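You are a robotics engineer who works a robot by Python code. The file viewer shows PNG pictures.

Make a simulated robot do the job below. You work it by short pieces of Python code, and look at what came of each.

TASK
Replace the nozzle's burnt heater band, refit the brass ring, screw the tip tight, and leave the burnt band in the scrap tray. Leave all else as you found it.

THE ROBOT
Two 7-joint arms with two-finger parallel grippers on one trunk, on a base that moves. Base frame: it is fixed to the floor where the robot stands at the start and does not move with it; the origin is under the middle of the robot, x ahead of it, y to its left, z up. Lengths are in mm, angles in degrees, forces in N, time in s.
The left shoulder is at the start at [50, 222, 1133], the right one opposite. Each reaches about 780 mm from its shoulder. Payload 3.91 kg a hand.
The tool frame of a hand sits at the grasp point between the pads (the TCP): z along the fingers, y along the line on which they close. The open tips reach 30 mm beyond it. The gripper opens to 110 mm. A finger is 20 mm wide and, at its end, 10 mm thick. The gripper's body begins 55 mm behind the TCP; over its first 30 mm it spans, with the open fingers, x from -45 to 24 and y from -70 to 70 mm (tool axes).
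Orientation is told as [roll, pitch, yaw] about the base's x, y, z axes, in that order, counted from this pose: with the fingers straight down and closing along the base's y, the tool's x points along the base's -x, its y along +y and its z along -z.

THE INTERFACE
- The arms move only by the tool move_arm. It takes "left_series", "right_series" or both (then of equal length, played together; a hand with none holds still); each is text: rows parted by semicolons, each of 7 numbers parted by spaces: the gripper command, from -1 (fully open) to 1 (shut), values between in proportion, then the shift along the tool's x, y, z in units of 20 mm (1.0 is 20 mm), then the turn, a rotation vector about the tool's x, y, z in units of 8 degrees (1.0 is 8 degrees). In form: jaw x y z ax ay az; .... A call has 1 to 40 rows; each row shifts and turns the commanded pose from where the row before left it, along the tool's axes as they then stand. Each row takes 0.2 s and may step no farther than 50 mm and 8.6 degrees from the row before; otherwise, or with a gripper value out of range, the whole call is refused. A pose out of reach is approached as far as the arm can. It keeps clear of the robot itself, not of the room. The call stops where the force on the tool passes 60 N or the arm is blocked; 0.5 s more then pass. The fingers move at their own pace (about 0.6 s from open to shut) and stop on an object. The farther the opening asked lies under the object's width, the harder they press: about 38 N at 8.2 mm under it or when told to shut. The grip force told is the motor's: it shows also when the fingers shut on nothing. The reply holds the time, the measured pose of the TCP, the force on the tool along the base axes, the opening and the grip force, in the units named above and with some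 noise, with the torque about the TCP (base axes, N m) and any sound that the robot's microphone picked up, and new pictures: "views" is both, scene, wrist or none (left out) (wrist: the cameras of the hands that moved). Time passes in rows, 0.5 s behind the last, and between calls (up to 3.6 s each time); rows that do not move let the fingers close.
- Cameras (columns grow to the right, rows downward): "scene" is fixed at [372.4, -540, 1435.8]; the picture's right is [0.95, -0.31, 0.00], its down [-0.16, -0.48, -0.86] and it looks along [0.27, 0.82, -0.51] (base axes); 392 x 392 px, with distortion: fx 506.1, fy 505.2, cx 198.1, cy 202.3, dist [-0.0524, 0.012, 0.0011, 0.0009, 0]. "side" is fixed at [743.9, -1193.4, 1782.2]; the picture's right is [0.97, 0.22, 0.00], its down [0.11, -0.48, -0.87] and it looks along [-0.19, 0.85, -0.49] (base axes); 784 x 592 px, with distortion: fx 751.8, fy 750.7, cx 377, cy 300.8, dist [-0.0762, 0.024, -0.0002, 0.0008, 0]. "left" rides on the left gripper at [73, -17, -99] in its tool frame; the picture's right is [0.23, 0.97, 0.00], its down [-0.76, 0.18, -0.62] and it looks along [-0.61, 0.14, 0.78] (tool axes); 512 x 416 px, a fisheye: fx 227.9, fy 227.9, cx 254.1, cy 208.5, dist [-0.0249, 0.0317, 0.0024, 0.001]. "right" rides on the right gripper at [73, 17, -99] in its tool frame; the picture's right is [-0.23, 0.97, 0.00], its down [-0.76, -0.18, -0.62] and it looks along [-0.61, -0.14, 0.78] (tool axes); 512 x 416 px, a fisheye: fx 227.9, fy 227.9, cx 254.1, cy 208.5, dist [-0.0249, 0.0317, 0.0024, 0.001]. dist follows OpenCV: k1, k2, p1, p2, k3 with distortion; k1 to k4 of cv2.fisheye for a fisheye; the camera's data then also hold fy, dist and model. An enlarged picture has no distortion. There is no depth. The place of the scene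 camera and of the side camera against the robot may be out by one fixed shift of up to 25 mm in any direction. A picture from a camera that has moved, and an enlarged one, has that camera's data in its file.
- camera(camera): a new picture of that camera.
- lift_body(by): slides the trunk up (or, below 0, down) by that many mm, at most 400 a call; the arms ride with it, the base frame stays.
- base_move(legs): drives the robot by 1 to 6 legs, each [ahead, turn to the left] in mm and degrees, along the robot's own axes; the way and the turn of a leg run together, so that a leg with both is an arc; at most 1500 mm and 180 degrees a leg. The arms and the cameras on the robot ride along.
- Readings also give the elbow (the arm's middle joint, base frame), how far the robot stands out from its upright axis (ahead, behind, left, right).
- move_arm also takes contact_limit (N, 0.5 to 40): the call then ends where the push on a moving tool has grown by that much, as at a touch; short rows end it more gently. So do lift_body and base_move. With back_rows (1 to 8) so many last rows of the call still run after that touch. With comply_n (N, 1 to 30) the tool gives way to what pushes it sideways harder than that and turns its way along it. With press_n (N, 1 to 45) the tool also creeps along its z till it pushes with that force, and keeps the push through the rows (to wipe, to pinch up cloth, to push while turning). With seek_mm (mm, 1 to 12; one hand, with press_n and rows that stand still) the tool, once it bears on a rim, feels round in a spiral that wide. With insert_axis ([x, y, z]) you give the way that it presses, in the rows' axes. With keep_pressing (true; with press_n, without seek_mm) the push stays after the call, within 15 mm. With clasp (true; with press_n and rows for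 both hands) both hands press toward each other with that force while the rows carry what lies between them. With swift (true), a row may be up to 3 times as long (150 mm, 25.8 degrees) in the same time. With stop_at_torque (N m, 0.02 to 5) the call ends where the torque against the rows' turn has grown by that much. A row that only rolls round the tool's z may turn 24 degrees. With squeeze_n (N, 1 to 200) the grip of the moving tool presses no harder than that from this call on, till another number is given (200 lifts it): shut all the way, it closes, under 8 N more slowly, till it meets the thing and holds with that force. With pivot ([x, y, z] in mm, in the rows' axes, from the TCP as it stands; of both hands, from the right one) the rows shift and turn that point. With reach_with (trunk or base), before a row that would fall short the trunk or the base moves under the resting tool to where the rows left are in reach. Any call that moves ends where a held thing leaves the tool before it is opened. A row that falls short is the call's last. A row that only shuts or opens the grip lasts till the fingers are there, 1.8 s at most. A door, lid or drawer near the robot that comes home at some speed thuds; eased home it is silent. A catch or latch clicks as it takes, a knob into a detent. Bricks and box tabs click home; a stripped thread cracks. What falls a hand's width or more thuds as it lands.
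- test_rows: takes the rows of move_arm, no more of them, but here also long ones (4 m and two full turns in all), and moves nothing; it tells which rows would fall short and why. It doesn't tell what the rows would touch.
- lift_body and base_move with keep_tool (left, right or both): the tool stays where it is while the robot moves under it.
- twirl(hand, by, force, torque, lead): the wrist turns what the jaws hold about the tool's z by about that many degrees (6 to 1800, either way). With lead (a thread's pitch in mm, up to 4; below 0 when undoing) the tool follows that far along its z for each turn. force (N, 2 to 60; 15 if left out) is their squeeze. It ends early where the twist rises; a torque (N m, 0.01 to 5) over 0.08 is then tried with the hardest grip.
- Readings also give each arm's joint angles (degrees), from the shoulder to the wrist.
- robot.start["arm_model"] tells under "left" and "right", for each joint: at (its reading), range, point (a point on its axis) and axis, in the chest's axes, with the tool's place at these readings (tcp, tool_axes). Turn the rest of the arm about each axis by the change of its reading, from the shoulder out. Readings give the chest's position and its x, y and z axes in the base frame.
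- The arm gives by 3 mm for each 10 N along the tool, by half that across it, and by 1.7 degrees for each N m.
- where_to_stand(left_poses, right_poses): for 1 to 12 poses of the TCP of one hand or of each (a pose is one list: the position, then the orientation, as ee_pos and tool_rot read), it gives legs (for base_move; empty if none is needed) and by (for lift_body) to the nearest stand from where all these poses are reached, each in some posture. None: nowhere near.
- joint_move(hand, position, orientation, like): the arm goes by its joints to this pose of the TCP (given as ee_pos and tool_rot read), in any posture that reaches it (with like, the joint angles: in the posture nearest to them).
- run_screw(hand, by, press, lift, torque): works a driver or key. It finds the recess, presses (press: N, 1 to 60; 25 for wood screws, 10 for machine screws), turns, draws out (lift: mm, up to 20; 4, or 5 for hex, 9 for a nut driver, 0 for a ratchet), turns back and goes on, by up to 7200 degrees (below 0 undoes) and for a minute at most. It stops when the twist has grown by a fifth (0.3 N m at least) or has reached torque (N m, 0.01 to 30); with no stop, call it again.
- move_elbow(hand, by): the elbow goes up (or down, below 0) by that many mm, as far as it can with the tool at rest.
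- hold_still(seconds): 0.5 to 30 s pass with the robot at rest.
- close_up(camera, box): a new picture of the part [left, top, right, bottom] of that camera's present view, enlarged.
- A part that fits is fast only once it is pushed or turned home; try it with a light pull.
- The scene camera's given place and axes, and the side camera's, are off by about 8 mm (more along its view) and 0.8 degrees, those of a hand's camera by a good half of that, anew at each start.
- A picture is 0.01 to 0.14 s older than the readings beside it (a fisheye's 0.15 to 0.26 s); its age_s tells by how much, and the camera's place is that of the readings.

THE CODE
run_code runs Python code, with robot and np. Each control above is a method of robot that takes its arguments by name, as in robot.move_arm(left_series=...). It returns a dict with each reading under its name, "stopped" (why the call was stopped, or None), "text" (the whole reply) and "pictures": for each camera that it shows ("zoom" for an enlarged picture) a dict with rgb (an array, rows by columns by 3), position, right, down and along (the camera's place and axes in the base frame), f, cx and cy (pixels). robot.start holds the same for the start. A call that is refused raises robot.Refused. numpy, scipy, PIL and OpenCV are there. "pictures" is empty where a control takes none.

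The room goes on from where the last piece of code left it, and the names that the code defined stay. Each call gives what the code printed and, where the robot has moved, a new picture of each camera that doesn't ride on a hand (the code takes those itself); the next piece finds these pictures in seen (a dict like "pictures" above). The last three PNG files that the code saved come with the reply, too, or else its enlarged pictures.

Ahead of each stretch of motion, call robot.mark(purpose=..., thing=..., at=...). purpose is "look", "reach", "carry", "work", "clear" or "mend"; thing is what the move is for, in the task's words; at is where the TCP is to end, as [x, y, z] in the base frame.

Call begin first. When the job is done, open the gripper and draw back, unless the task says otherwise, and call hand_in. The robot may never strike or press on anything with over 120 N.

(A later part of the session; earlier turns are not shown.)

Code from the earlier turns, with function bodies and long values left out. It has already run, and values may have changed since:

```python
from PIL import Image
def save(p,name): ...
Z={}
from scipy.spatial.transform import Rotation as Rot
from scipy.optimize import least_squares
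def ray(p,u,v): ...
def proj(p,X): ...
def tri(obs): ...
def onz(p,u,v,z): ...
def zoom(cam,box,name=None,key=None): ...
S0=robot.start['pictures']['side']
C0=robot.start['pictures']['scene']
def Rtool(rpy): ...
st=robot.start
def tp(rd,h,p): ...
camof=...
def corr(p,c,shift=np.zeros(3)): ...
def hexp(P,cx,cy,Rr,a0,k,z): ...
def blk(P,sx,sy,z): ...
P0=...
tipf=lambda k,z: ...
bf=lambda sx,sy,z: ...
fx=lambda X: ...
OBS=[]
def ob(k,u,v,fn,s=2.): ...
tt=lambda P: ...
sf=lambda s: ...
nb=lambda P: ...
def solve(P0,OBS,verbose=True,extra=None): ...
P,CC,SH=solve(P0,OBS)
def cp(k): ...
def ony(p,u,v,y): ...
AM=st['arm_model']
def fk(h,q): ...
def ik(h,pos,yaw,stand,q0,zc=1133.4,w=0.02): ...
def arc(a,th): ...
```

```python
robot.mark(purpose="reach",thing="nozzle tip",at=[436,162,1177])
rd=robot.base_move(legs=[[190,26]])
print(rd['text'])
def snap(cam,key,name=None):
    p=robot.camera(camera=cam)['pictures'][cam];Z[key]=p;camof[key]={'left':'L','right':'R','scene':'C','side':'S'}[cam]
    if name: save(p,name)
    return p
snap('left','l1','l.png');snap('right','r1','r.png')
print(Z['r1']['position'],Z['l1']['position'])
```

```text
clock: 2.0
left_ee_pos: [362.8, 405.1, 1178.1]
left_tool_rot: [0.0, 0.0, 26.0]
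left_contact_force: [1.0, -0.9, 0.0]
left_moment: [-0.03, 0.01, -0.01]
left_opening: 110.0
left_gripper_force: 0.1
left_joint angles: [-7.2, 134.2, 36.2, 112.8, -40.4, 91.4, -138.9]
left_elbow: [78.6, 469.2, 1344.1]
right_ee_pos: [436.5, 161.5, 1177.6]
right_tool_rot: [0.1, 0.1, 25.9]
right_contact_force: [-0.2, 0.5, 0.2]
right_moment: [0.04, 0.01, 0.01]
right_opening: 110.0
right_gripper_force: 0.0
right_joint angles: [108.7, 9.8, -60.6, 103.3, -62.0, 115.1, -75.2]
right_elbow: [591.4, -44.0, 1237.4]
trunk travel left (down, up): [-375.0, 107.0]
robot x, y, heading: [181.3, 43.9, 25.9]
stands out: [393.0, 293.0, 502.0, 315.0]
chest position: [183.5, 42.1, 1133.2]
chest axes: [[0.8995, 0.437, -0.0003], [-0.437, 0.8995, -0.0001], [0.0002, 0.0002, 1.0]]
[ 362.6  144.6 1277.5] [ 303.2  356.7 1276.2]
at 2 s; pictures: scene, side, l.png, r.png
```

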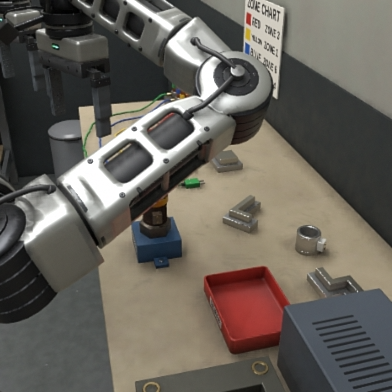

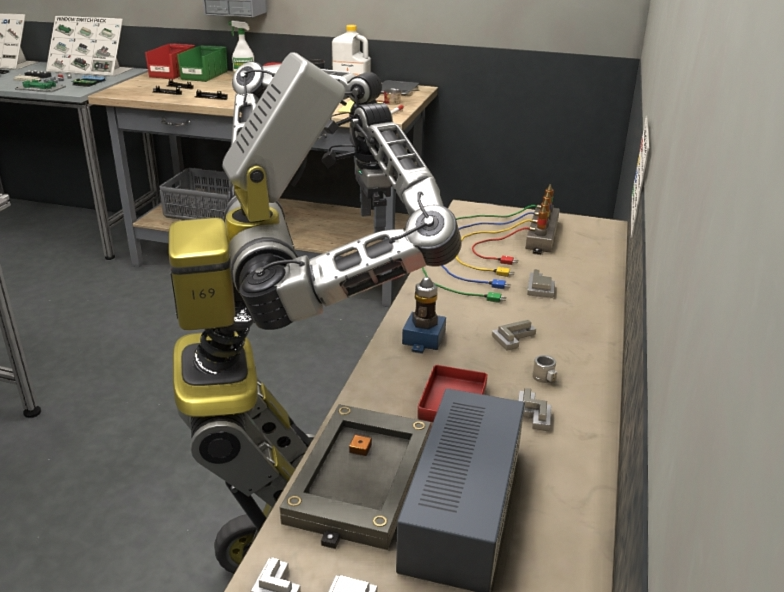

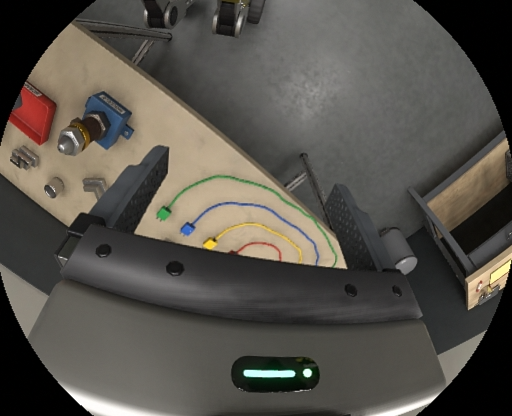

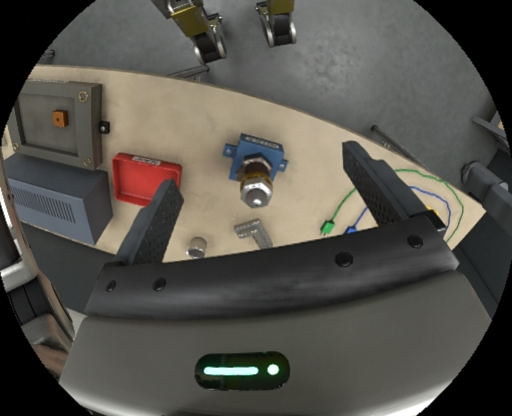

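```python
def zm(cam,box,key,name=None):
    z=zoom(cam,box,name,key);camof[key]={'left':'L','right':'R','scene':'C','side':'S'}[cam];return z
def up(key,name,s=2):
    im=Image.fromarray(Z[key]['rgb'].astype(np.uint8));im.resize((im.width*s,im.height*s),Image.LANCZOS).save(name)
zm('right',[215,125,300,210],'r1_noz');up('r1_noz','z1.png')
zm('left',[52,80,140,168],'l1_noz');up('l1_noz','z2.png')
zm('right',[176,226,220,270],'r1_new','z3.png')
```

```text
at 2 s; pictures: z1.png, z2.png, z3.png
```

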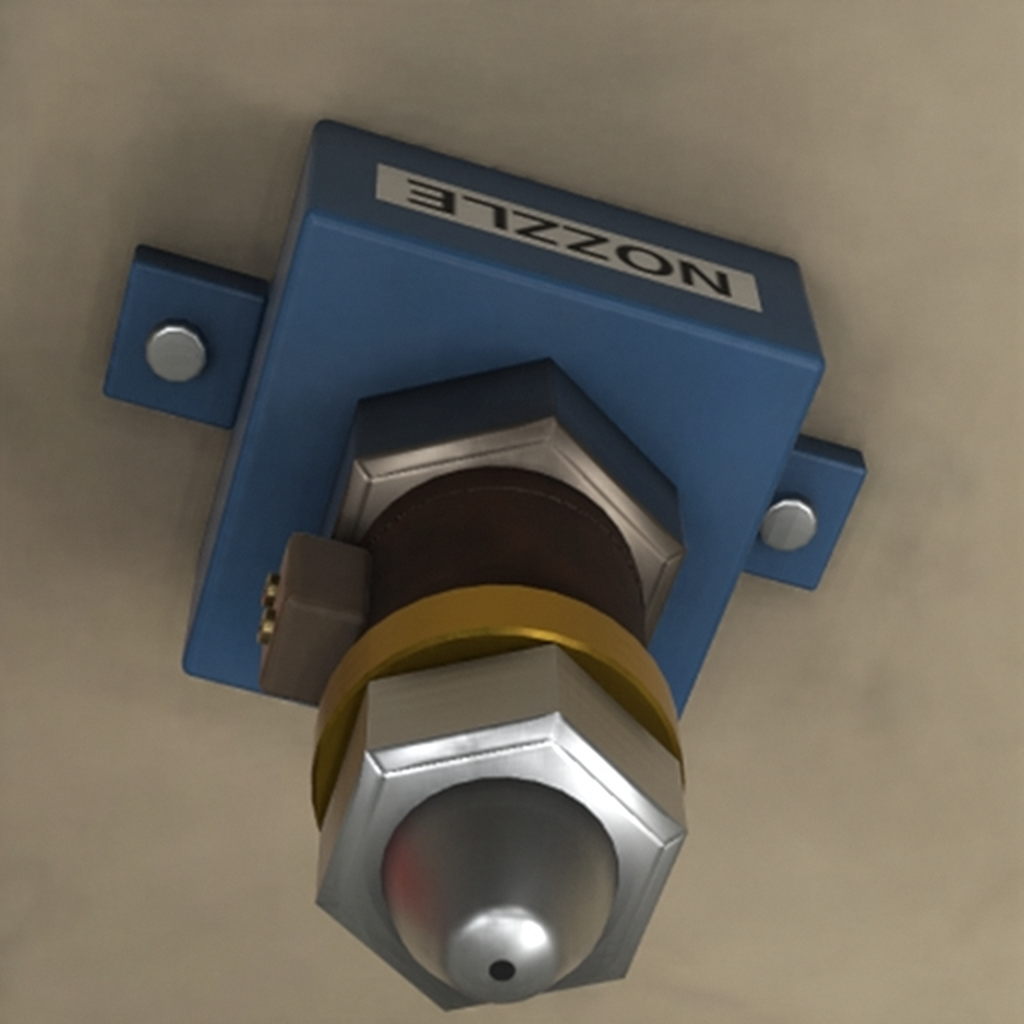

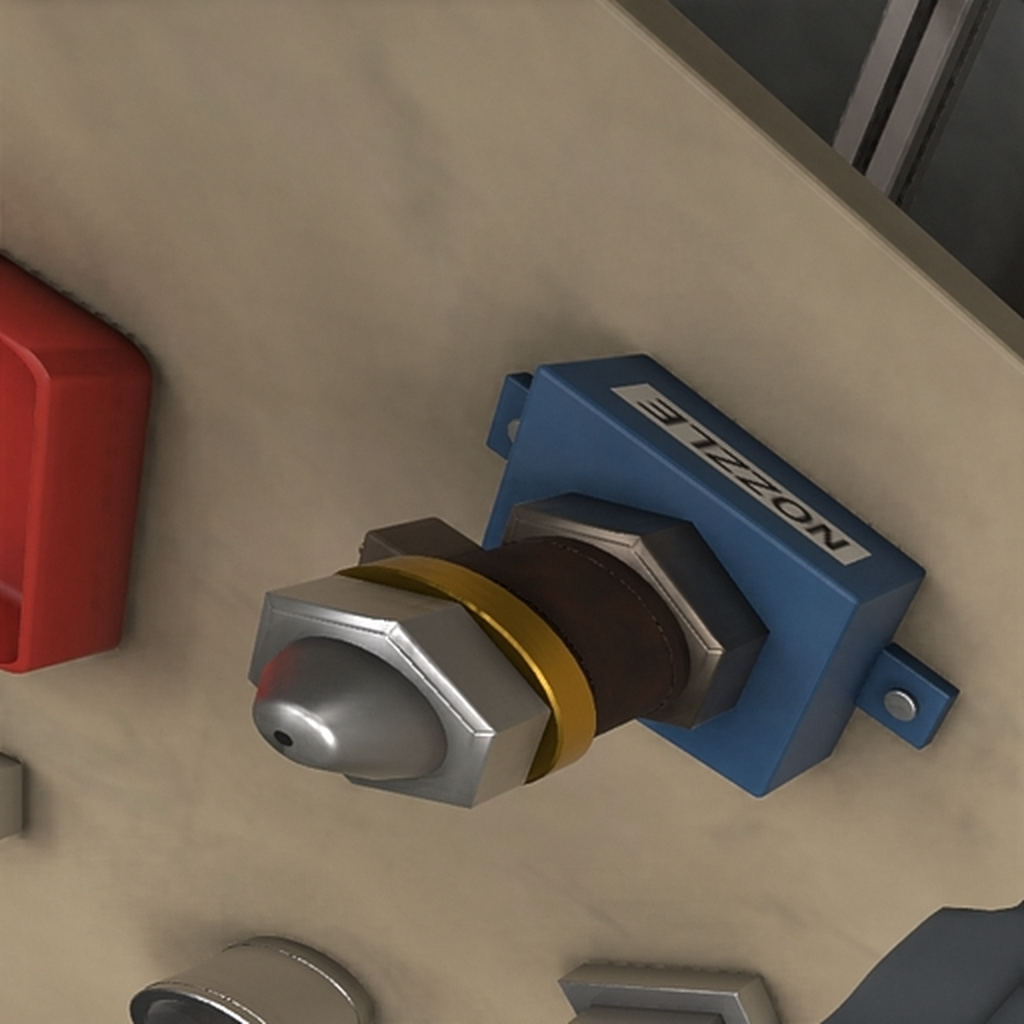

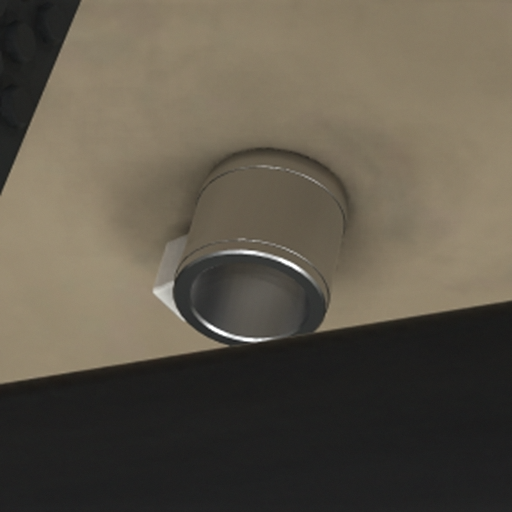

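```python
def ob2(k,u,v,fn,s=2.): ob(k,(u-.5)/2,(v-.5)/2,fn,s)
k='r1_noz'
for (u,v),j in [((557,712),4),((366,751),5),((316,903),0),((446,1010),1),((626,977),2),((687,832),3)]: ob2(k,u,v,tipf(j,'hz1'),1.5)
for (u,v),j in [((555,645),4),((369,682),5)]: ob2(k,u,v,tipf(j,'hz0'))
ob2(k,502,970,tt,1);ob2(k,176,352,sf(-1),1);ob2(k,788,524,sf(1),1)
ob2(k,310,211,bf(-1,-1,'zb'));ob2(k,825,364,bf(-1,1,'zb'));ob2(k,183,672,bf(1,-1,'zb'));ob2(k,318,118,bf(-1,-1,'zt'));ob2(k,797,259,bf(-1,1,'zt'))
k='l1_noz'
for (u,v),j in [((267,592),5),((396,622),4),((495,734),3),((471,807),2),((248,677),0)]: ob2(k,u,v,tipf(j,'hz1'),1.5)
for (u,v),j in [((461,603),4),((551,711),3),((526,782),2),((338,574),5)]: ob2(k,u,v,tipf(j,'hz0'))
ob2(k,283,738,tt,1);ob2(k,900,705,sf(1),1)
ob2(k,538,366,bf(-1,-1,'zb'));ob2(k,858,603,bf(-1,1,'zb'));ob2(k,759,797,bf(1,1,'zb'));ob2(k,643,353,bf(-1,-1,'zt'));ob2(k,926,572,bf(-1,1,'zt'))
ob('r1_new',249,298,nb,2)
# mount
def mount(h):
    s=1 if h=='left' else -1
    al=np.array([-0.607,0.141*s,0.782]);al/=np.linalg.norm(al)
    ri=np.array([0.2265*s,0.974,0]);ri-=al*(ri@al);ri/=np.linalg.norm(ri)
    return np.array([73,-17*s,-99.]),np.stack([ri,np.cross(al,ri),al],1)
def toolof(p,h):
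    t,Rm=mount(h);Rc=np.stack([p['right'],p['down'],p['along']],1);Rt=Rc@Rm.T
    return np.array(p['position'])-Rt@t,Rt
OBS=[o for o in OBS if o[0] not in('l_f1','l_f2','r_f1','r_f2')]
P0=dict(P);P0.update(fz=30,fw=10,fy=55)
def ff(k,h,sx,sy):
    t,Rt=toolof(Z[k],h);return lambda P:t+Rt@np.array([sx*P['fw'],sy*P['fy'],P['fz']])
for k,h,pts in [('l_f1','left',[((334,157),1,-1),((336,303),-1,-1)]),('l_f2','left',[((177,107),1,1),((110,230),-1,1)]),
                ('r_f1','right',[((329,141),1,-1),((395,263),-1,-1)]),('r_f2','right',[((101,175),1,1),((97,308),-1,1)])]:
    for (u,v),sx,sy in pts: ob(k,u,v,ff(k,h,sx,sy),3)
def solve(P0,OBS,verbose=True,extra=None):
    names=list(P0);cams=['C','S','L','R']
    stkey=lambda k:(camof[k],)+tuple(np.round(Z[k]['position'],1))
    states=sorted({stkey(o[0]) for o in OBS if camof[o[0]] in 'LR'})
    def unpack(x):
        P=dict(zip(names,x[:len(names)]));y=x[len(names):]
        return P,{c:y[6*i:6*i+6] for i,c in enumerate(cams)},y[24:27],{s:y[27+6*i:33+6*i] for i,s in enumerate(states)}
    def res(x):
        P,C,sh,ST=unpack(x);r=[];cache={}
        for k,u,v,fn,s in OBS:
            if k not in cache:
                c=C[camof[k]]
                if camof[k] in 'LR' and '_f' not in k: c=c+ST[stkey(k)]
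                cache[k]=corr(Z[k],c,sh if camof[k] in 'CS' else np.zeros(3))
            r+=list((proj(cache[k],fn(P))[0]-[u,v])/s)
        for c in cams:
            r+=list(C[c][:3]/(5 if c in 'CS' else 3))+list(C[c][3:]/(0.5 if c in 'CS' else 0.3))
        r+=list(sh/12)
        for s in states: r+=list(ST[s][:3]/0.7)+list(ST[s][3:]/0.06)
        r+=[(P['fz']-30)/1,(P['fw']-10)/.5,(P['fy']-55)/.7]
        if extra: r+=list(extra(P))
        return np.array(r)
    x0=np.r_[[P0[n] for n in names],np.zeros(27+6*len(states))]
    s=least_squares(res,x0,loss='soft_l1',f_scale=2)
    P,C,sh,ST=unpack(s.x);cov=np.linalg.pinv(s.jac.T@s.jac);sd=np.sqrt(np.diag(cov))
    if verbose:
        print({n:(round(float(P[n]),1),round(float(sd[i]),1)) for i,n in enumerate(names)})
        for c in cams: print(c,C[c].round(2))
        for q in states: print(q[0],np.array(q[1:]),ST[q].round(2))
        print(sh.round(1),'rms',np.sqrt(np.mean(s.fun**2)))
        for i,o in enumerate(OBS):
            e=s.fun[2*i:2*i+2]
            if np.abs(e).max()>2: print('  ',o[:3],(e*o[4]).round(1))
    return P,C,sh
P,CC,SH=solve(P0,OBS)
```

```text
{'nx': (548.5, 1.1), 'ny': (188.3, 0.8), 'zt': (880.8, 1.8), 'zb': (919.3, 1.6), 'bh': (39.5, 0.2), 'byaw': (-4.5, 0.2), 'scr': (52.1, 0.3), 'zs': (890.3, 1.8), 'ztip': (1032.1, 1.3), 'hR': (23.9, 0.1), 'ha': (-64.3, 0.3), 'hz1': (1010.7, 1.3), 'hz0': (995.1, 1.4), 'bx': (810.3, 2.3), 'by': (96.8, 1.5), 'bz': (919.4, 1.9), 'fz': (29.6, 0.9), 'fw': (9.9, 0.2), 'fy': (56.1, 0.5)}
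C [ 1.99  1.69 -3.48 -0.04  0.57  0.17]
S [ 0.58  0.32  2.52 -0.04  0.34 -0.06]
L [ 0.03 -0.12  1.41  0.42  0.43 -0.46]
R [-2.52  2.54  3.87  0.27 -0.04  0.4 ]
L [ 244.8  228.6 1276. ] [ 0.78  0.12  0.25 -0.01  0.05  0.  ]
L [ 303.2  356.7 1276.2] [-0.3   0.14 -0.31  0.01 -0.02 -0.02]
R [ 205.2   13.6 1277.8] [-0.45  0.32  0.21 -0.02 -0.03  0.01]
R [ 362.6  144.6 1277.5] [ 0.23 -0.58 -0.24  0.04  0.03  0.01]
[  5.  -13.6  -7.5] rms 0.4821013611536317
at 2 s; pictures: none, as the robot has not moved
```

```python
NX,NY=548.5,188.3
cmd=dict(p=np.array([436.5,161.5,1177.6]),yaw=25.95,jaw=-1.)
def jw(w): return float(np.clip(1-2*w/110,-1,1))
def mkrows(pts,start=None):
    "pts: list of (pos,yaw,jaw), one per row"
    s=start or cmd;p=np.array(s['p'],float);y=s['yaw'];out=[]
    for q,yy,j in pts:
        d=Rtool([0,0,y]).T@(np.array(q)-p)/20
        out.append("%.4f %.5f %.5f %.5f 0 0 %.5f"%(j,d[0],d[1],d[2],-(yy-y)/8));p=np.array(q,float);y=yy
    return "; ".join(out)
def seg(a,p,yaw=None,jaw=None,n=None,v=25,w=8.3,ease=True):
    "straight piece from pose a=(pos,yaw,jaw)"
    p=np.array(p,float);yaw=a[1] if yaw is None else yaw;jaw=a[2] if jaw is None else jaw
    if n is None: n=int(max(1,np.ceil(np.linalg.norm(p-a[0])/v*(1.5 if ease else 1)),np.ceil(abs(yaw-a[1])/w)))
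    out=[]
    for i in range(1,n+1):
        t=i/n;s=t*t*(3-2*t) if ease else t
        out.append((a[0]+(p-a[0])*s,a[1]+(yaw-a[1])*t,jaw))
    return out
def cur(): return (np.array(cmd['p'],float),cmd['yaw'],cmd['jaw'])
LOG=[]
def show(rd):
    print('t',rd['clock'],'pos',rd['right_ee_pos'],'rot',rd['right_tool_rot'],'F',rd['right_contact_force'],'M',rd['right_moment'],'open',rd['right_opening'],'grip',rd['right_gripper_force'],'q',rd['right_joint angles'],'stop',rd['stopped'])
    known=('clock','left_','right_','trunk','robot x','stands','chest')
    ex=[l for l in rd['text'].split('\n') if not l.startswith(known)]
    if ex: print('   ',ex)
def go(pts,**kw):
    rd=robot.move_arm(right_series=mkrows(pts),**kw);LOG.append(rd)
    cmd.update(p=np.array(pts[-1][0],float),yaw=pts[-1][1],jaw=pts[-1][2])
    print('cmd',cmd['p'].round(1),round(cmd['yaw'],1));show(rd);return rd
def test(pts): print(robot.test_rows(right_series=mkrows(pts))['text'])
ap=seg(cur(),[NX,NY,1075],-184.3,jw(75))
print(len(ap));test(ap)
test([([NX,NY,1075],-64,0),([NX,NY,1075],-184.3,0),([NX,NY,1028],-184.3,0),([NX,NY,1028],-64,0),([NX,NY,1028],80,0),([NX,NY,1028],-64,0),([NX,NY,1028],-220,0)])
test([([NX,NY,1075],-88,0),([NX,NY,970],-88,0),([NX,NY,1075],-88,0),([640,-30,1000],-88,0),([640,-30,920],-88,0),([810,97,1000],-55,0),([810,97,915],-55,0),([810,97,1050],-55,0),([650,120,912],-88,0),([530,70,912],-88,0)])
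```

```text
26
every row is in reach
every row is in reach
every row is in reach
at 2 s; pictures: scene, side
```

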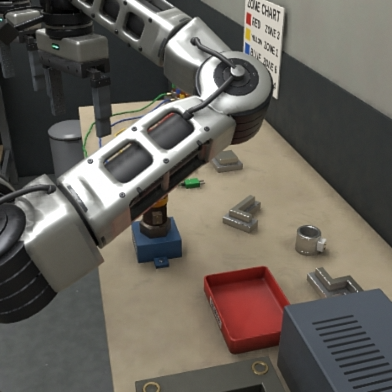

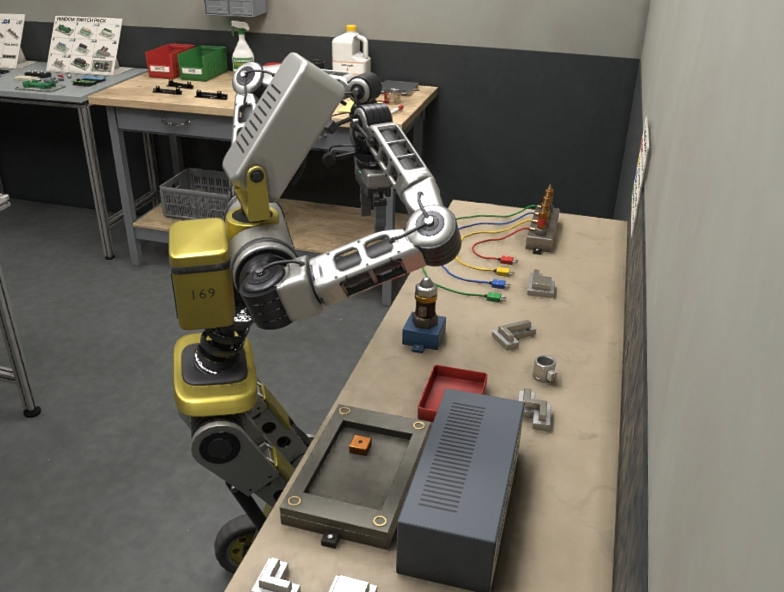

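```python
robot.mark(purpose="reach",thing="nozzle tip",at=[NX,NY,1028])
rd=go(ap)
snap('right','r2','r.png')
print(toolof(Z['r2'],'right')[0])
c=proj(cp('r2'),[NX,NY,990])[0];print(c)
zm('right',[c[0]-70,c[1]-80,c[0]+70,c[1]+60],'r2_noz');up('r2_noz','z1.png')
zm('left',[20,80,140,200],'l2_noz','z2.png')
```

```text
cmd [ 548.5  188.3 1075. ] -184.3
t 7.5 pos [547.6, 189.5, 1076.4] rot [0.1, 0.1, 175.5] F [0.6, 0.1, -0.9] M [-0.02, -0.05, 0.0] open 75.0 grip 0.0 q [136.1, 13.5, -119.9, 97.8, -45.8, 73.0, 95.5] stop None
    ["right joints allow a turn about the tool's z of: [100.0, -280.0]"]
[ 547.35946583  188.9093547  1076.48285966]
[256.86039197 138.42217798]
at 8 s; pictures: scene, side, r.png, z1.png, z2.png
```

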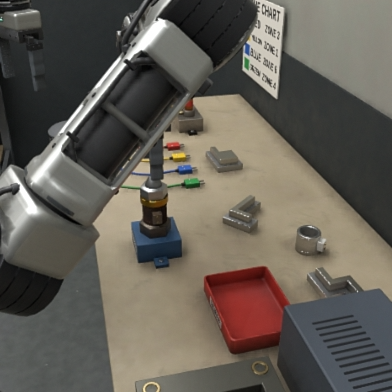

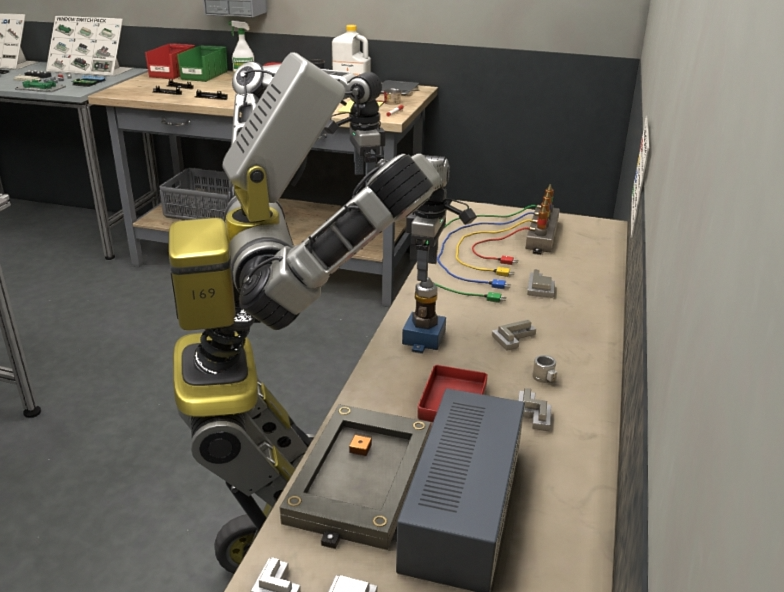

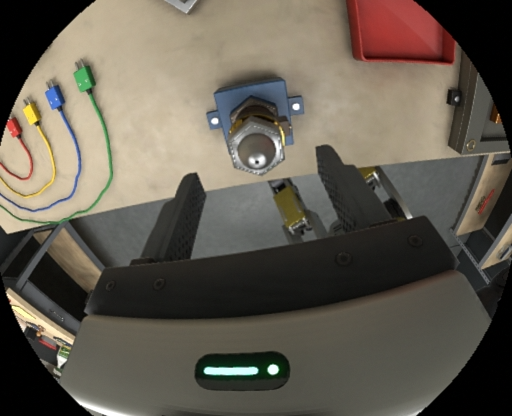

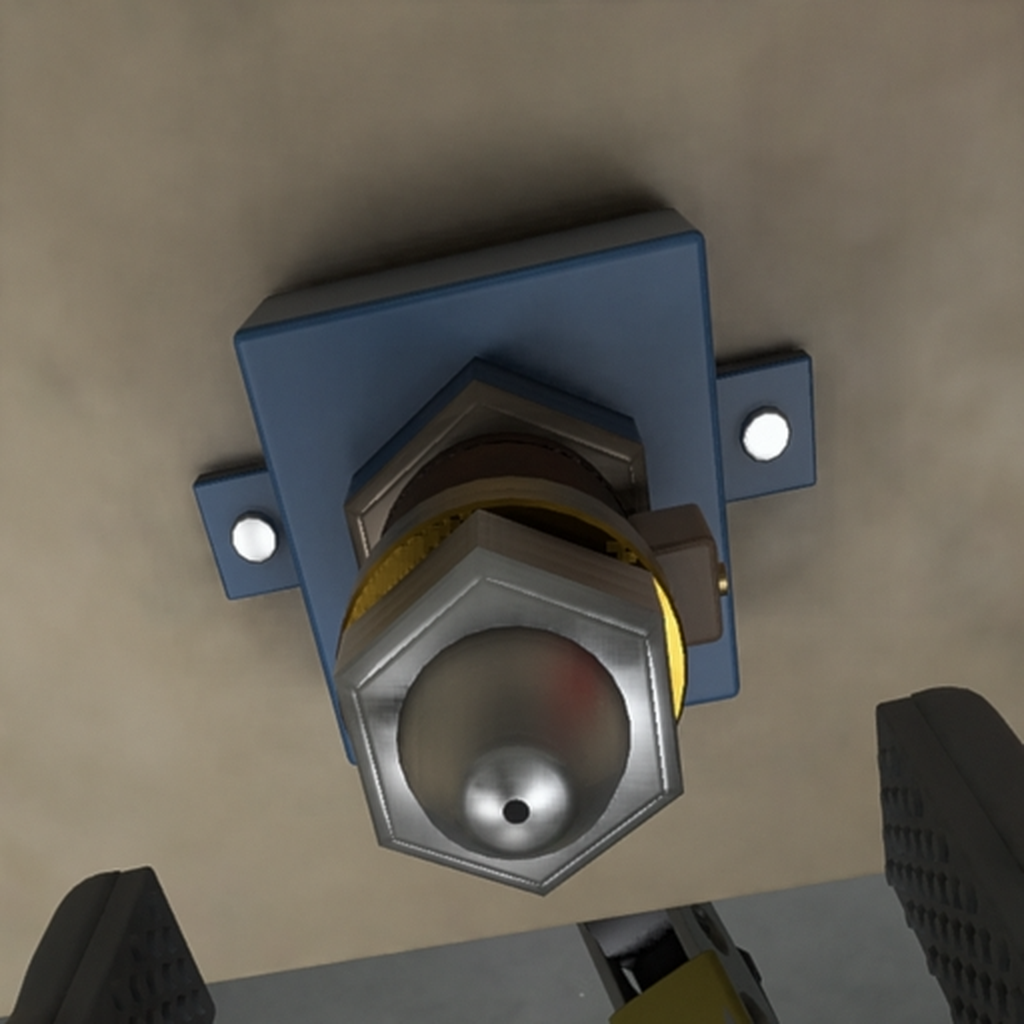

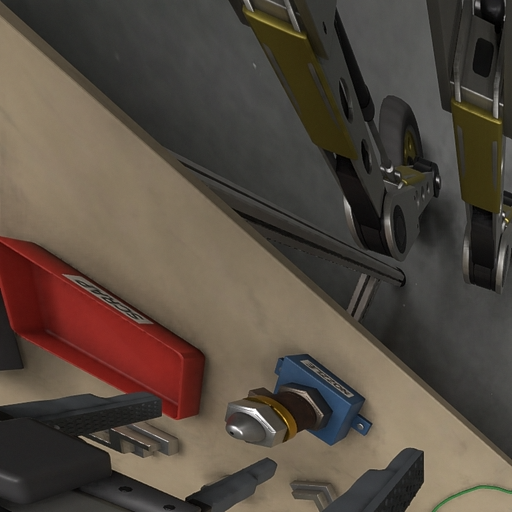

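```python
k='r2_noz'
for (u,v),j in [((479,546),1),((663,611),0),((683,794),5),((544,896),4),((380,845),3),((335,678),2)]: ob2(k,u,v,tipf(j,'hz1'),1.5)
for (u,v),j in [((481,509),1),((650,571),0)]: ob2(k,u,v,tipf(j,'hz0'))
ob2(k,516,811,tt,1);ob2(k,765,435,sf(-1),1);ob2(k,254,538,sf(1),1)
ob2(k,703,230,bf(1,-1,'zb'));ob2(k,233,335,bf(1,1,'zb'));ob2(k,739,696,bf(-1,-1,'zb'));ob2(k,672,206,bf(1,-1,'zt'));ob2(k,268,296,bf(1,1,'zt'))
P,CC,SH=solve(P,OBS)
zm('side',[385,245,465,325],'s2','z1.png')
zm('left',[40,150,110,220],'l2b','z2.png')
t,Rt=toolof(Z['r2'],'right')
for key in ['s2','l2b']:
    print(key,proj(cp(key),[t+Rt@np.array([sx*10,sy,30]) for sy in(37.5,47.5,-37.5,-47.5) for sx in (1,-1)]).round(), proj(cp(key),tt(P)).round())
```

```text
{'nx': (547.2, 0.6), 'ny': (188.7, 0.6), 'zt': (881.5, 1.3), 'zb': (919.9, 1.2), 'bh': (39.3, 0.2), 'byaw': (-5.0, 0.2), 'scr': (51.9, 0.2), 'zs': (891.0, 1.3), 'ztip': (1032.3, 1.0), 'hR': (23.8, 0.1), 'ha': (-65.1, 0.3), 'hz1': (1011.1, 1.0), 'hz0': (995.5, 1.0), 'bx': (808.3, 1.3), 'by': (98.2, 1.2), 'bz': (919.1, 1.6), 'fz': (29.8, 0.8), 'fw': (9.8, 0.2), 'fy': (55.9, 0.4)}
C [ 2.52  1.49 -2.88 -0.07  0.74  0.28]
S [-0.6   0.17  3.01 -0.07  0.45  0.02]
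L [ 0.1  -0.43  2.    0.38  0.39 -0.33]
R [-2.96  2.53  4.49  0.35  0.15  0.23]
L [ 244.8  228.6 1276. ] [ 1.16  0.01  0.33 -0.    0.07  0.02]
L [ 303.2  356.7 1276.2] [-0.41  0.21 -0.35  0.01 -0.04 -0.01]
R [ 205.2   13.6 1277.8] [-0.52  0.55  0.21 -0.03 -0.04  0.02]
R [ 362.6  144.6 1277.5] [ 0.48 -0.82 -0.16  0.05 -0.01  0.1 ]
R [ 618.8  166.3 1175.5] [ 0.25 -0.22 -0.07  0.01  0.07 -0.18]
[ 1.4 -9.3 -8.7] rms 0.8619593210639811
   ('r2_noz', 239.25, 272.75) [-3.2  1.1]
   ('r2_noz', 341.25, 396.75) [ 1.5 -3.5]
   ('r2_noz', 382.25, 217.25) [ 0.8 -4.6]
   ('r2_noz', 126.75, 268.75) [1.9 4.4]
   ('r2_noz', 351.25, 114.75) [-4.5 -2.5]
   ('r2_noz', 116.25, 167.25) [-1.7  5.3]
   ('r2_noz', 133.75, 147.75) [-3.8  6.6]
s2 [[410. 259.]
 [340. 249.]
 [402. 275.]
 [332. 265.]
 [471. 143.]
 [404. 133.]
 [479. 128.]
 [412. 119.]] [[405. 239.]]
l2b [[ -57.   45.]
 [ -54.  -11.]
 [-107.   18.]
 [-105.  -40.]
 [ 259.  215.]
 [ 273.  173.]
 [ 295.  235.]
 [ 310.  194.]] [[161.  95.]]
at 8 s; pictures: z1.png, z2.png
```

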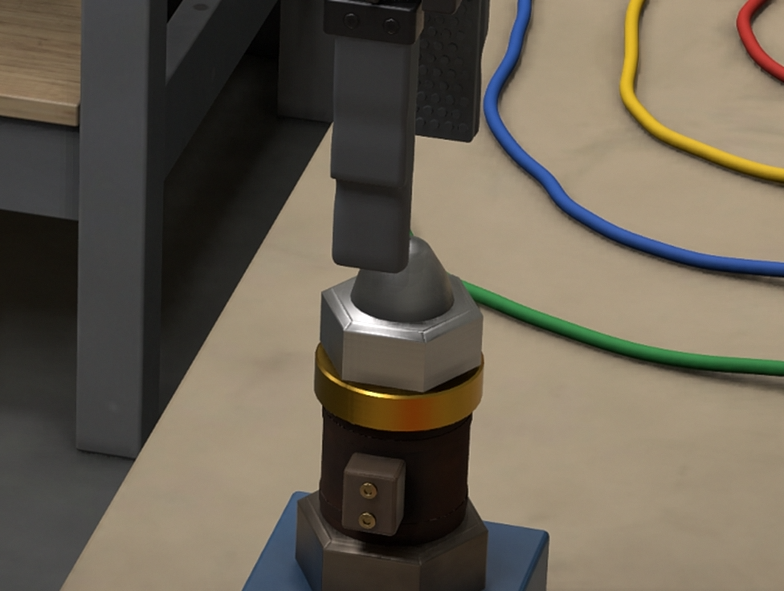

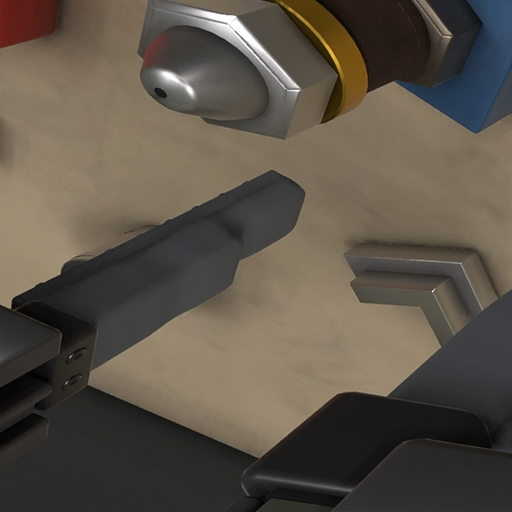

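```python
snap('right','r2b')
zm('right',[c[0]-70,c[1]-80,c[0]+70,c[1]+60],'r2b_noz');up('r2b_noz','z1.png')
print({k:v for k,v in Z['r2b_noz'].items() if k!='rgb'});print({k:v for k,v in Z['r2_noz'].items() if k!='rgb'})
print(np.abs(Z['r2b_noz']['rgb'].astype(float)-Z['r2_noz']['rgb']).mean())
```

```text
{'position': array([ 618.8,  166.3, 1175.5]), 'right': array([-0.3027, -0.9531,  0.001 ]), 'down': array([-0.7453,  0.2374,  0.623 ]), 'along': array([-0.5941,  0.1877, -0.7822]), 'f': 665.8, 'cx': 248.6, 'cy': 542.7, 'age_s': 0.243}
{'position': array([ 618.8,  166.3, 1175.5]), 'right': array([-0.3027, -0.9531,  0.001 ]), 'down': array([-0.7453,  0.2374,  0.623 ]), 'along': array([-0.5941,  0.1877, -0.7822]), 'f': 665.8, 'cx': 248.6, 'cy': 542.7, 'age_s': 0.243}
0.7996342976888021
at 8 s; pictures: z1.png
```

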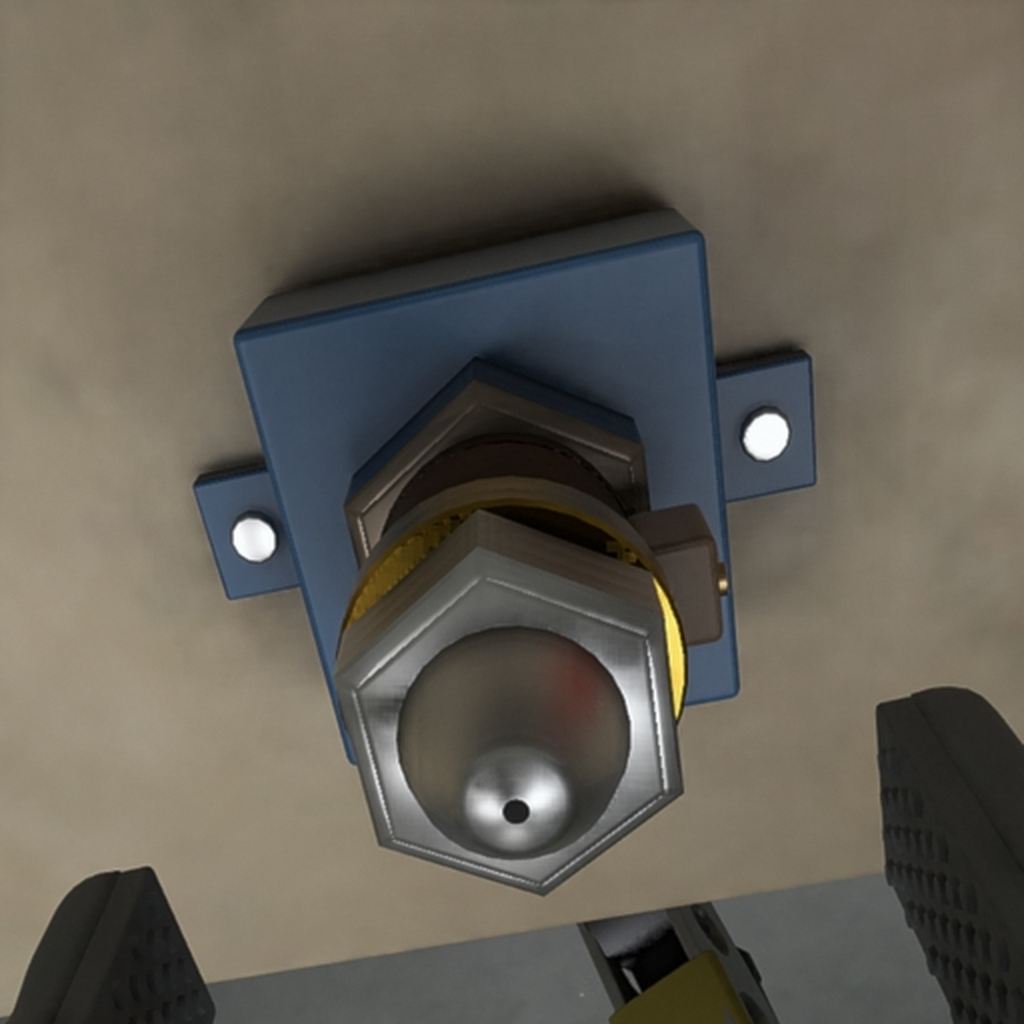

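```python
def rotpic(p,deg):
    t,Rt=toolof(p,'right');Rz=Rot.from_euler('z',deg,degrees=True).as_matrix();q=dict(p)
    q['position']=t+Rz@(np.array(p['position'])-t)
    for a in('right','down','along'): q[a]=Rz@np.array(p[a])
    return q
for d in (1.6,2.0,2.4):
    Z['r2_noz']=rotpic(Z['r2b_noz'],d);print(d);P_,C_,S_=solve(P,OBS)
```

```text
1.6
{'nx': (547.4, 0.6), 'ny': (188.6, 0.5), 'zt': (881.6, 1.3), 'zb': (920.1, 1.2), 'bh': (39.3, 0.2), 'byaw': (-4.7, 0.2), 'scr': (51.9, 0.2), 'zs': (891.1, 1.3), 'ztip': (1032.5, 1.0), 'hR': (23.8, 0.1), 'ha': (-64.7, 0.3), 'hz1': (1011.2, 1.0), 'hz0': (995.7, 1.0), 'bx': (808.5, 1.3), 'by': (97.9, 1.2), 'bz': (919.6, 1.6), 'fz': (29.9, 0.8), 'fw': (9.9, 0.2), 'fy': (56.1, 0.4)}
C [ 2.51  1.56 -3.44 -0.07  0.66  0.23]
S [-0.12  0.16  3.35 -0.06  0.39 -0.03]
L [ 0.06 -0.35  1.7   0.4   0.41 -0.39]
R [-2.82  2.45  4.19  0.31  0.09  0.31]
L [ 244.8  228.6 1276. ] [ 1.02  0.09  0.31 -0.01  0.06  0.01]
L [ 303.2  356.7 1276.2] [-0.38  0.15 -0.37  0.01 -0.03 -0.02]
R [ 205.2   13.6 1277.8] [-0.43  0.45  0.19 -0.02 -0.04  0.02]
R [ 362.6  144.6 1277.5] [ 0.47 -0.73 -0.21  0.04  0.01  0.05]
R [ 619.4  168.3 1175.5] [ 0.26 -0.3  -0.03  0.01  0.04 -0.06]
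[ 2.9 -9.8 -8.4] rms 0.5709854261801892
   ('r2_noz', 382.25, 217.25) [ 0.6 -2. ]
2.0
{'nx': (547.5, 0.6), 'ny': (188.6, 0.5), 'zt': (881.6, 1.3), 'zb': (920.1, 1.2), 'bh': (39.3, 0.2), 'byaw': (-4.7, 0.2), 'scr': (51.9, 0.2), 'zs': (891.2, 1.3), 'ztip': (1032.5, 1.0), 'hR': (23.8, 0.1), 'ha': (-64.6, 0.3), 'hz1': (1011.3, 1.0), 'hz0': (995.7, 1.0), 'bx': (808.6, 1.3), 'by': (97.8, 1.2), 'bz': (919.8, 1.6), 'fz': (29.9, 0.8), 'fw': (9.9, 0.2), 'fy': (56.1, 0.4)}
C [ 2.5   1.58 -3.61 -0.07  0.63  0.21]
S [ 0.03  0.17  3.45 -0.06  0.37 -0.04]
L [ 0.04 -0.31  1.6   0.41  0.42 -0.41]
R [-2.78  2.44  4.08  0.3   0.07  0.33]
L [ 244.8  228.6 1276. ] [ 0.97  0.12  0.3  -0.01  0.06  0.01]
L [ 303.2  356.7 1276.2] [-0.36  0.13 -0.37  0.01 -0.03 -0.02]
R [ 205.2   13.6 1277.8] [-0.4   0.43  0.19 -0.02 -0.03  0.02]
R [ 362.6  144.6 1277.5] [ 0.48 -0.71 -0.22  0.04  0.01  0.03]
R [ 619.5  168.8 1175.5] [ 0.27 -0.32 -0.03  0.01  0.03 -0.04]
[  3.3 -10.   -8.3] rms 0.5245288632469151
2.4
{'nx': (547.5, 0.6), 'ny': (188.6, 0.5), 'zt': (881.7, 1.3), 'zb': (920.1, 1.2), 'bh': (39.3, 0.2), 'byaw': (-4.6, 0.2), 'scr': (51.9, 0.2), 'zs': (891.2, 1.3), 'ztip': (1032.6, 1.0), 'hR': (23.8, 0.1), 'ha': (-64.5, 0.3), 'hz1': (1011.3, 1.0), 'hz0': (995.7, 1.0), 'bx': (808.7, 1.3), 'by': (97.7, 1.2), 'bz': (919.9, 1.5), 'fz': (29.9, 0.8), 'fw': (9.9, 0.2), 'fy': (56.1, 0.4)}
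C [ 2.47  1.6  -3.8  -0.07  0.61  0.19]
S [ 0.19  0.17  3.54 -0.06  0.35 -0.06]
L [ 0.01 -0.28  1.48  0.42  0.43 -0.43]
R [-2.72  2.43  3.95  0.29  0.05  0.36]
L [ 244.8  228.6 1276. ] [ 0.92  0.14  0.29 -0.01  0.06  0.01]
L [ 303.2  356.7 1276.2] [-0.34  0.11 -0.37  0.02 -0.03 -0.02]
R [ 205.2   13.6 1277.8] [-0.37  0.4   0.18 -0.02 -0.03  0.01]
R [ 362.6  144.6 1277.5] [ 0.48 -0.68 -0.23  0.04  0.02  0.02]
R [ 619.7  169.3 1175.5] [ 0.28 -0.34 -0.03  0.01  0.02 -0.02]
[  3.8 -10.1  -8.2] rms 0.49422611381869685
at 8 s; pictures: none, as the robot has not moved
```

```python
Z['r2_noz']=rotpic(Z['r2b_noz'],2.5);P,CC,SH=solve(P,OBS,verbose=False)
NX,NY=547.5,188.6
cmd.update(p=np.array([547.5,189.1,1076.4]),yaw=-184.5)
pts=seg(cur(),[NX,NY,1028],-184.5,jw(60),n=5)
pts+=[(pts[-1][0],-184.5,1.0)]*3
rd=go(pts)
snap('right','r3','r.png');print(toolof(Z['r3'],'right')[0])
zm('side',[385,245,465,325],'s3','z1.png')
zm('left',[52,95,122,165],'l3','z2.png')
```

```text
cmd [ 547.5  188.6 1028. ] -184.5
t 9.7 pos [548.6, 189.1, 1026.2] rot [-0.2, 0.0, 175.6] F [0.7, 3.0, 0.2] M [0.0, 0.03, 0.03] open 41.2 grip 38.2 q [132.8, 12.1, -123.8, 101.6, -49.3, 65.3, 97.6] stop None
    ["right joints allow a turn about the tool's z of: [100.0, -280.0]"]
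[ 548.06214871  189.13010878 1026.98293582]
at 10 s; pictures: scene, side, r.png, z1.png, z2.png
```

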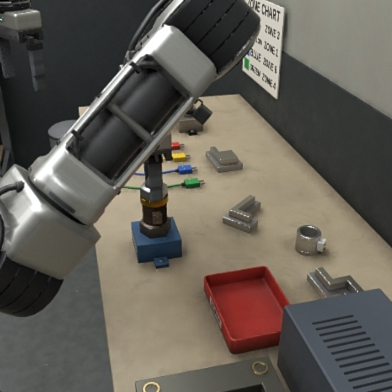

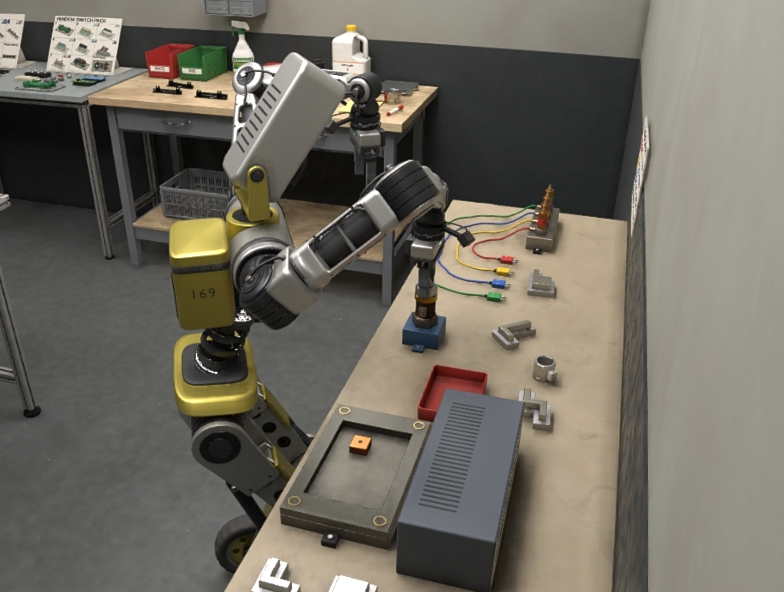

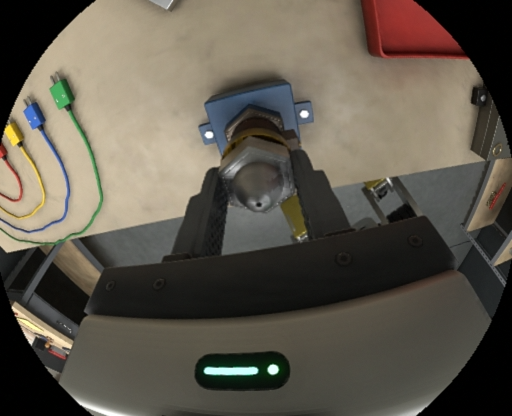

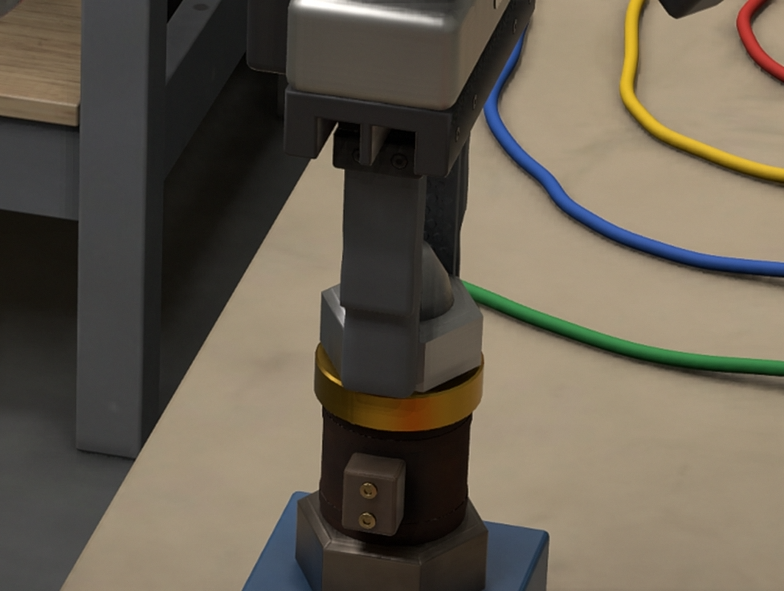

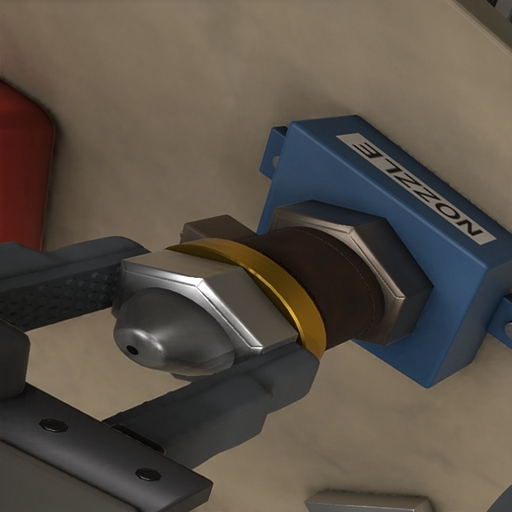

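```python
robot.mark(purpose="work",thing="nozzle tip",at=[NX,NY,1030])
NY=189.0
rd=go(seg(cur(),[NX,NY,1028],-180.5,1.0,n=2),stop_at_torque=2.0)
if not rd['stopped']:
    rd=go(seg(cur(),[NX,NY,1028.2],-154.5,1.0,n=5),stop_at_torque=2.0)
snap('right','r4','r.png')
zm('side',[385,245,465,325],'s4','z1.png')
```

```text
cmd [ 547.5  189.  1028. ] -180.5
t 10.5 pos [548.6, 189.1, 1026.2] rot [-0.1, -0.1, 179.1] F [-0.3, -0.1, -0.3] M [0.01, -0.01, -0.15] open 41.2 grip 38.1 q [132.2, 12.4, -123.1, 101.4, -50.0, 65.9, 94.5] stop None
    ["right joints allow a turn about the tool's z of: [100.0, -280.0]"]
cmd [ 547.5  189.  1028.2] -154.5
t 12.0 pos [548.6, 189.1, 1026.4] rot [-0.1, 0.0, -154.6] F [-1.8, -0.5, -0.8] M [-0.05, -0.15, -0.02] open 41.2 grip 38.1 q [128.3, 14.7, -118.5, 101.4, -54.6, 69.5, 71.1] stop None
    ["right joints allow a turn about the tool's z of: [130.0, -250.0]"]
at 12 s; pictures: scene, side, r.png, z1.png
```

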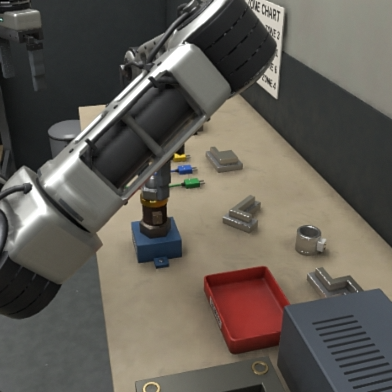

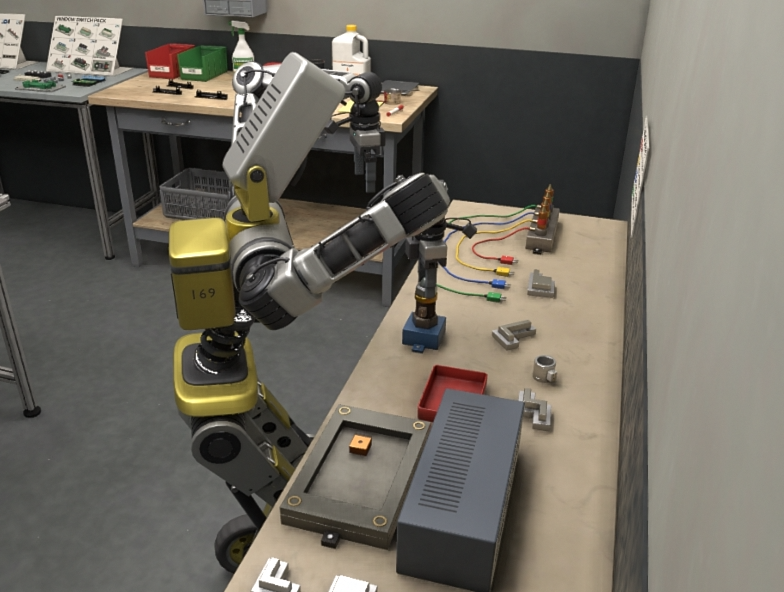

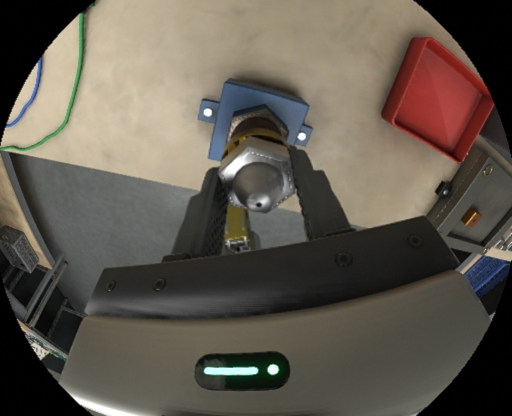

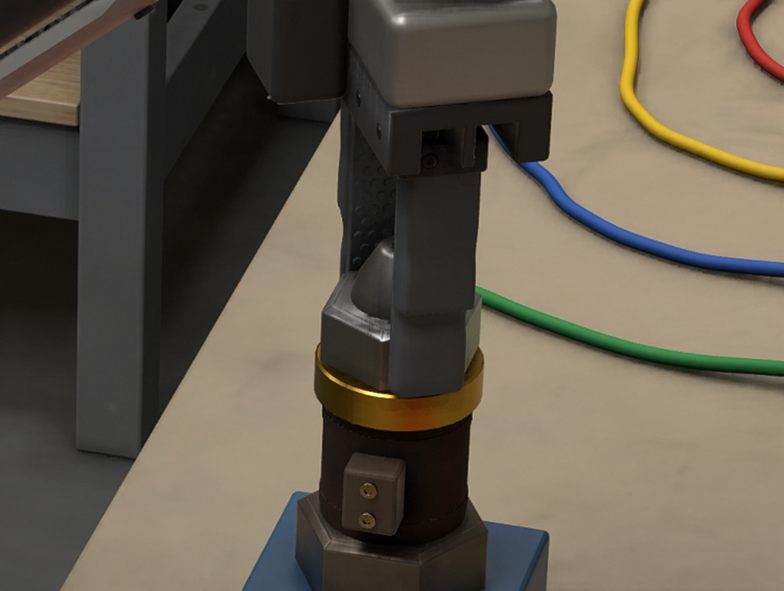

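```python
def turn(y1,dz,w=8.4,jaw=None,xy=None):
    a=cur();d=y1-a[1];n=int(np.ceil(abs(d)/w))+1
    wt=np.ones(n);wt[0]=wt[-1]=0.5;s=np.cumsum(wt)/wt.sum()
    p1=a[0]+[0,0,dz]
    if xy is not None: p1[:2]=xy
    return [(a[0]+(p1-a[0])*t,a[1]+d*t,a[2] if jaw is None else jaw) for t in s]
rd=go(turn(-34.5,0.9,xy=[547.3,189.0]),stop_at_torque=0.8)
zm('side',[385,245,465,325],'s5','z1.png')
```

```text
cmd [ 547.3  189.  1029.1] -34.5
t 15.7 pos [549.3, 189.5, 1027.1] rot [-0.1, -0.1, -34.2] F [-0.5, 1.7, 0.2] M [-0.01, 0.0, -0.02] open 41.2 grip 37.4 q [114.9, 19.4, -102.7, 101.4, -67.6, 82.0, -42.1] stop None
    ["right joints allow a turn about the tool's z of: [250.0, -130.0]"]
at 16 s; pictures: scene, side, z1.png
```

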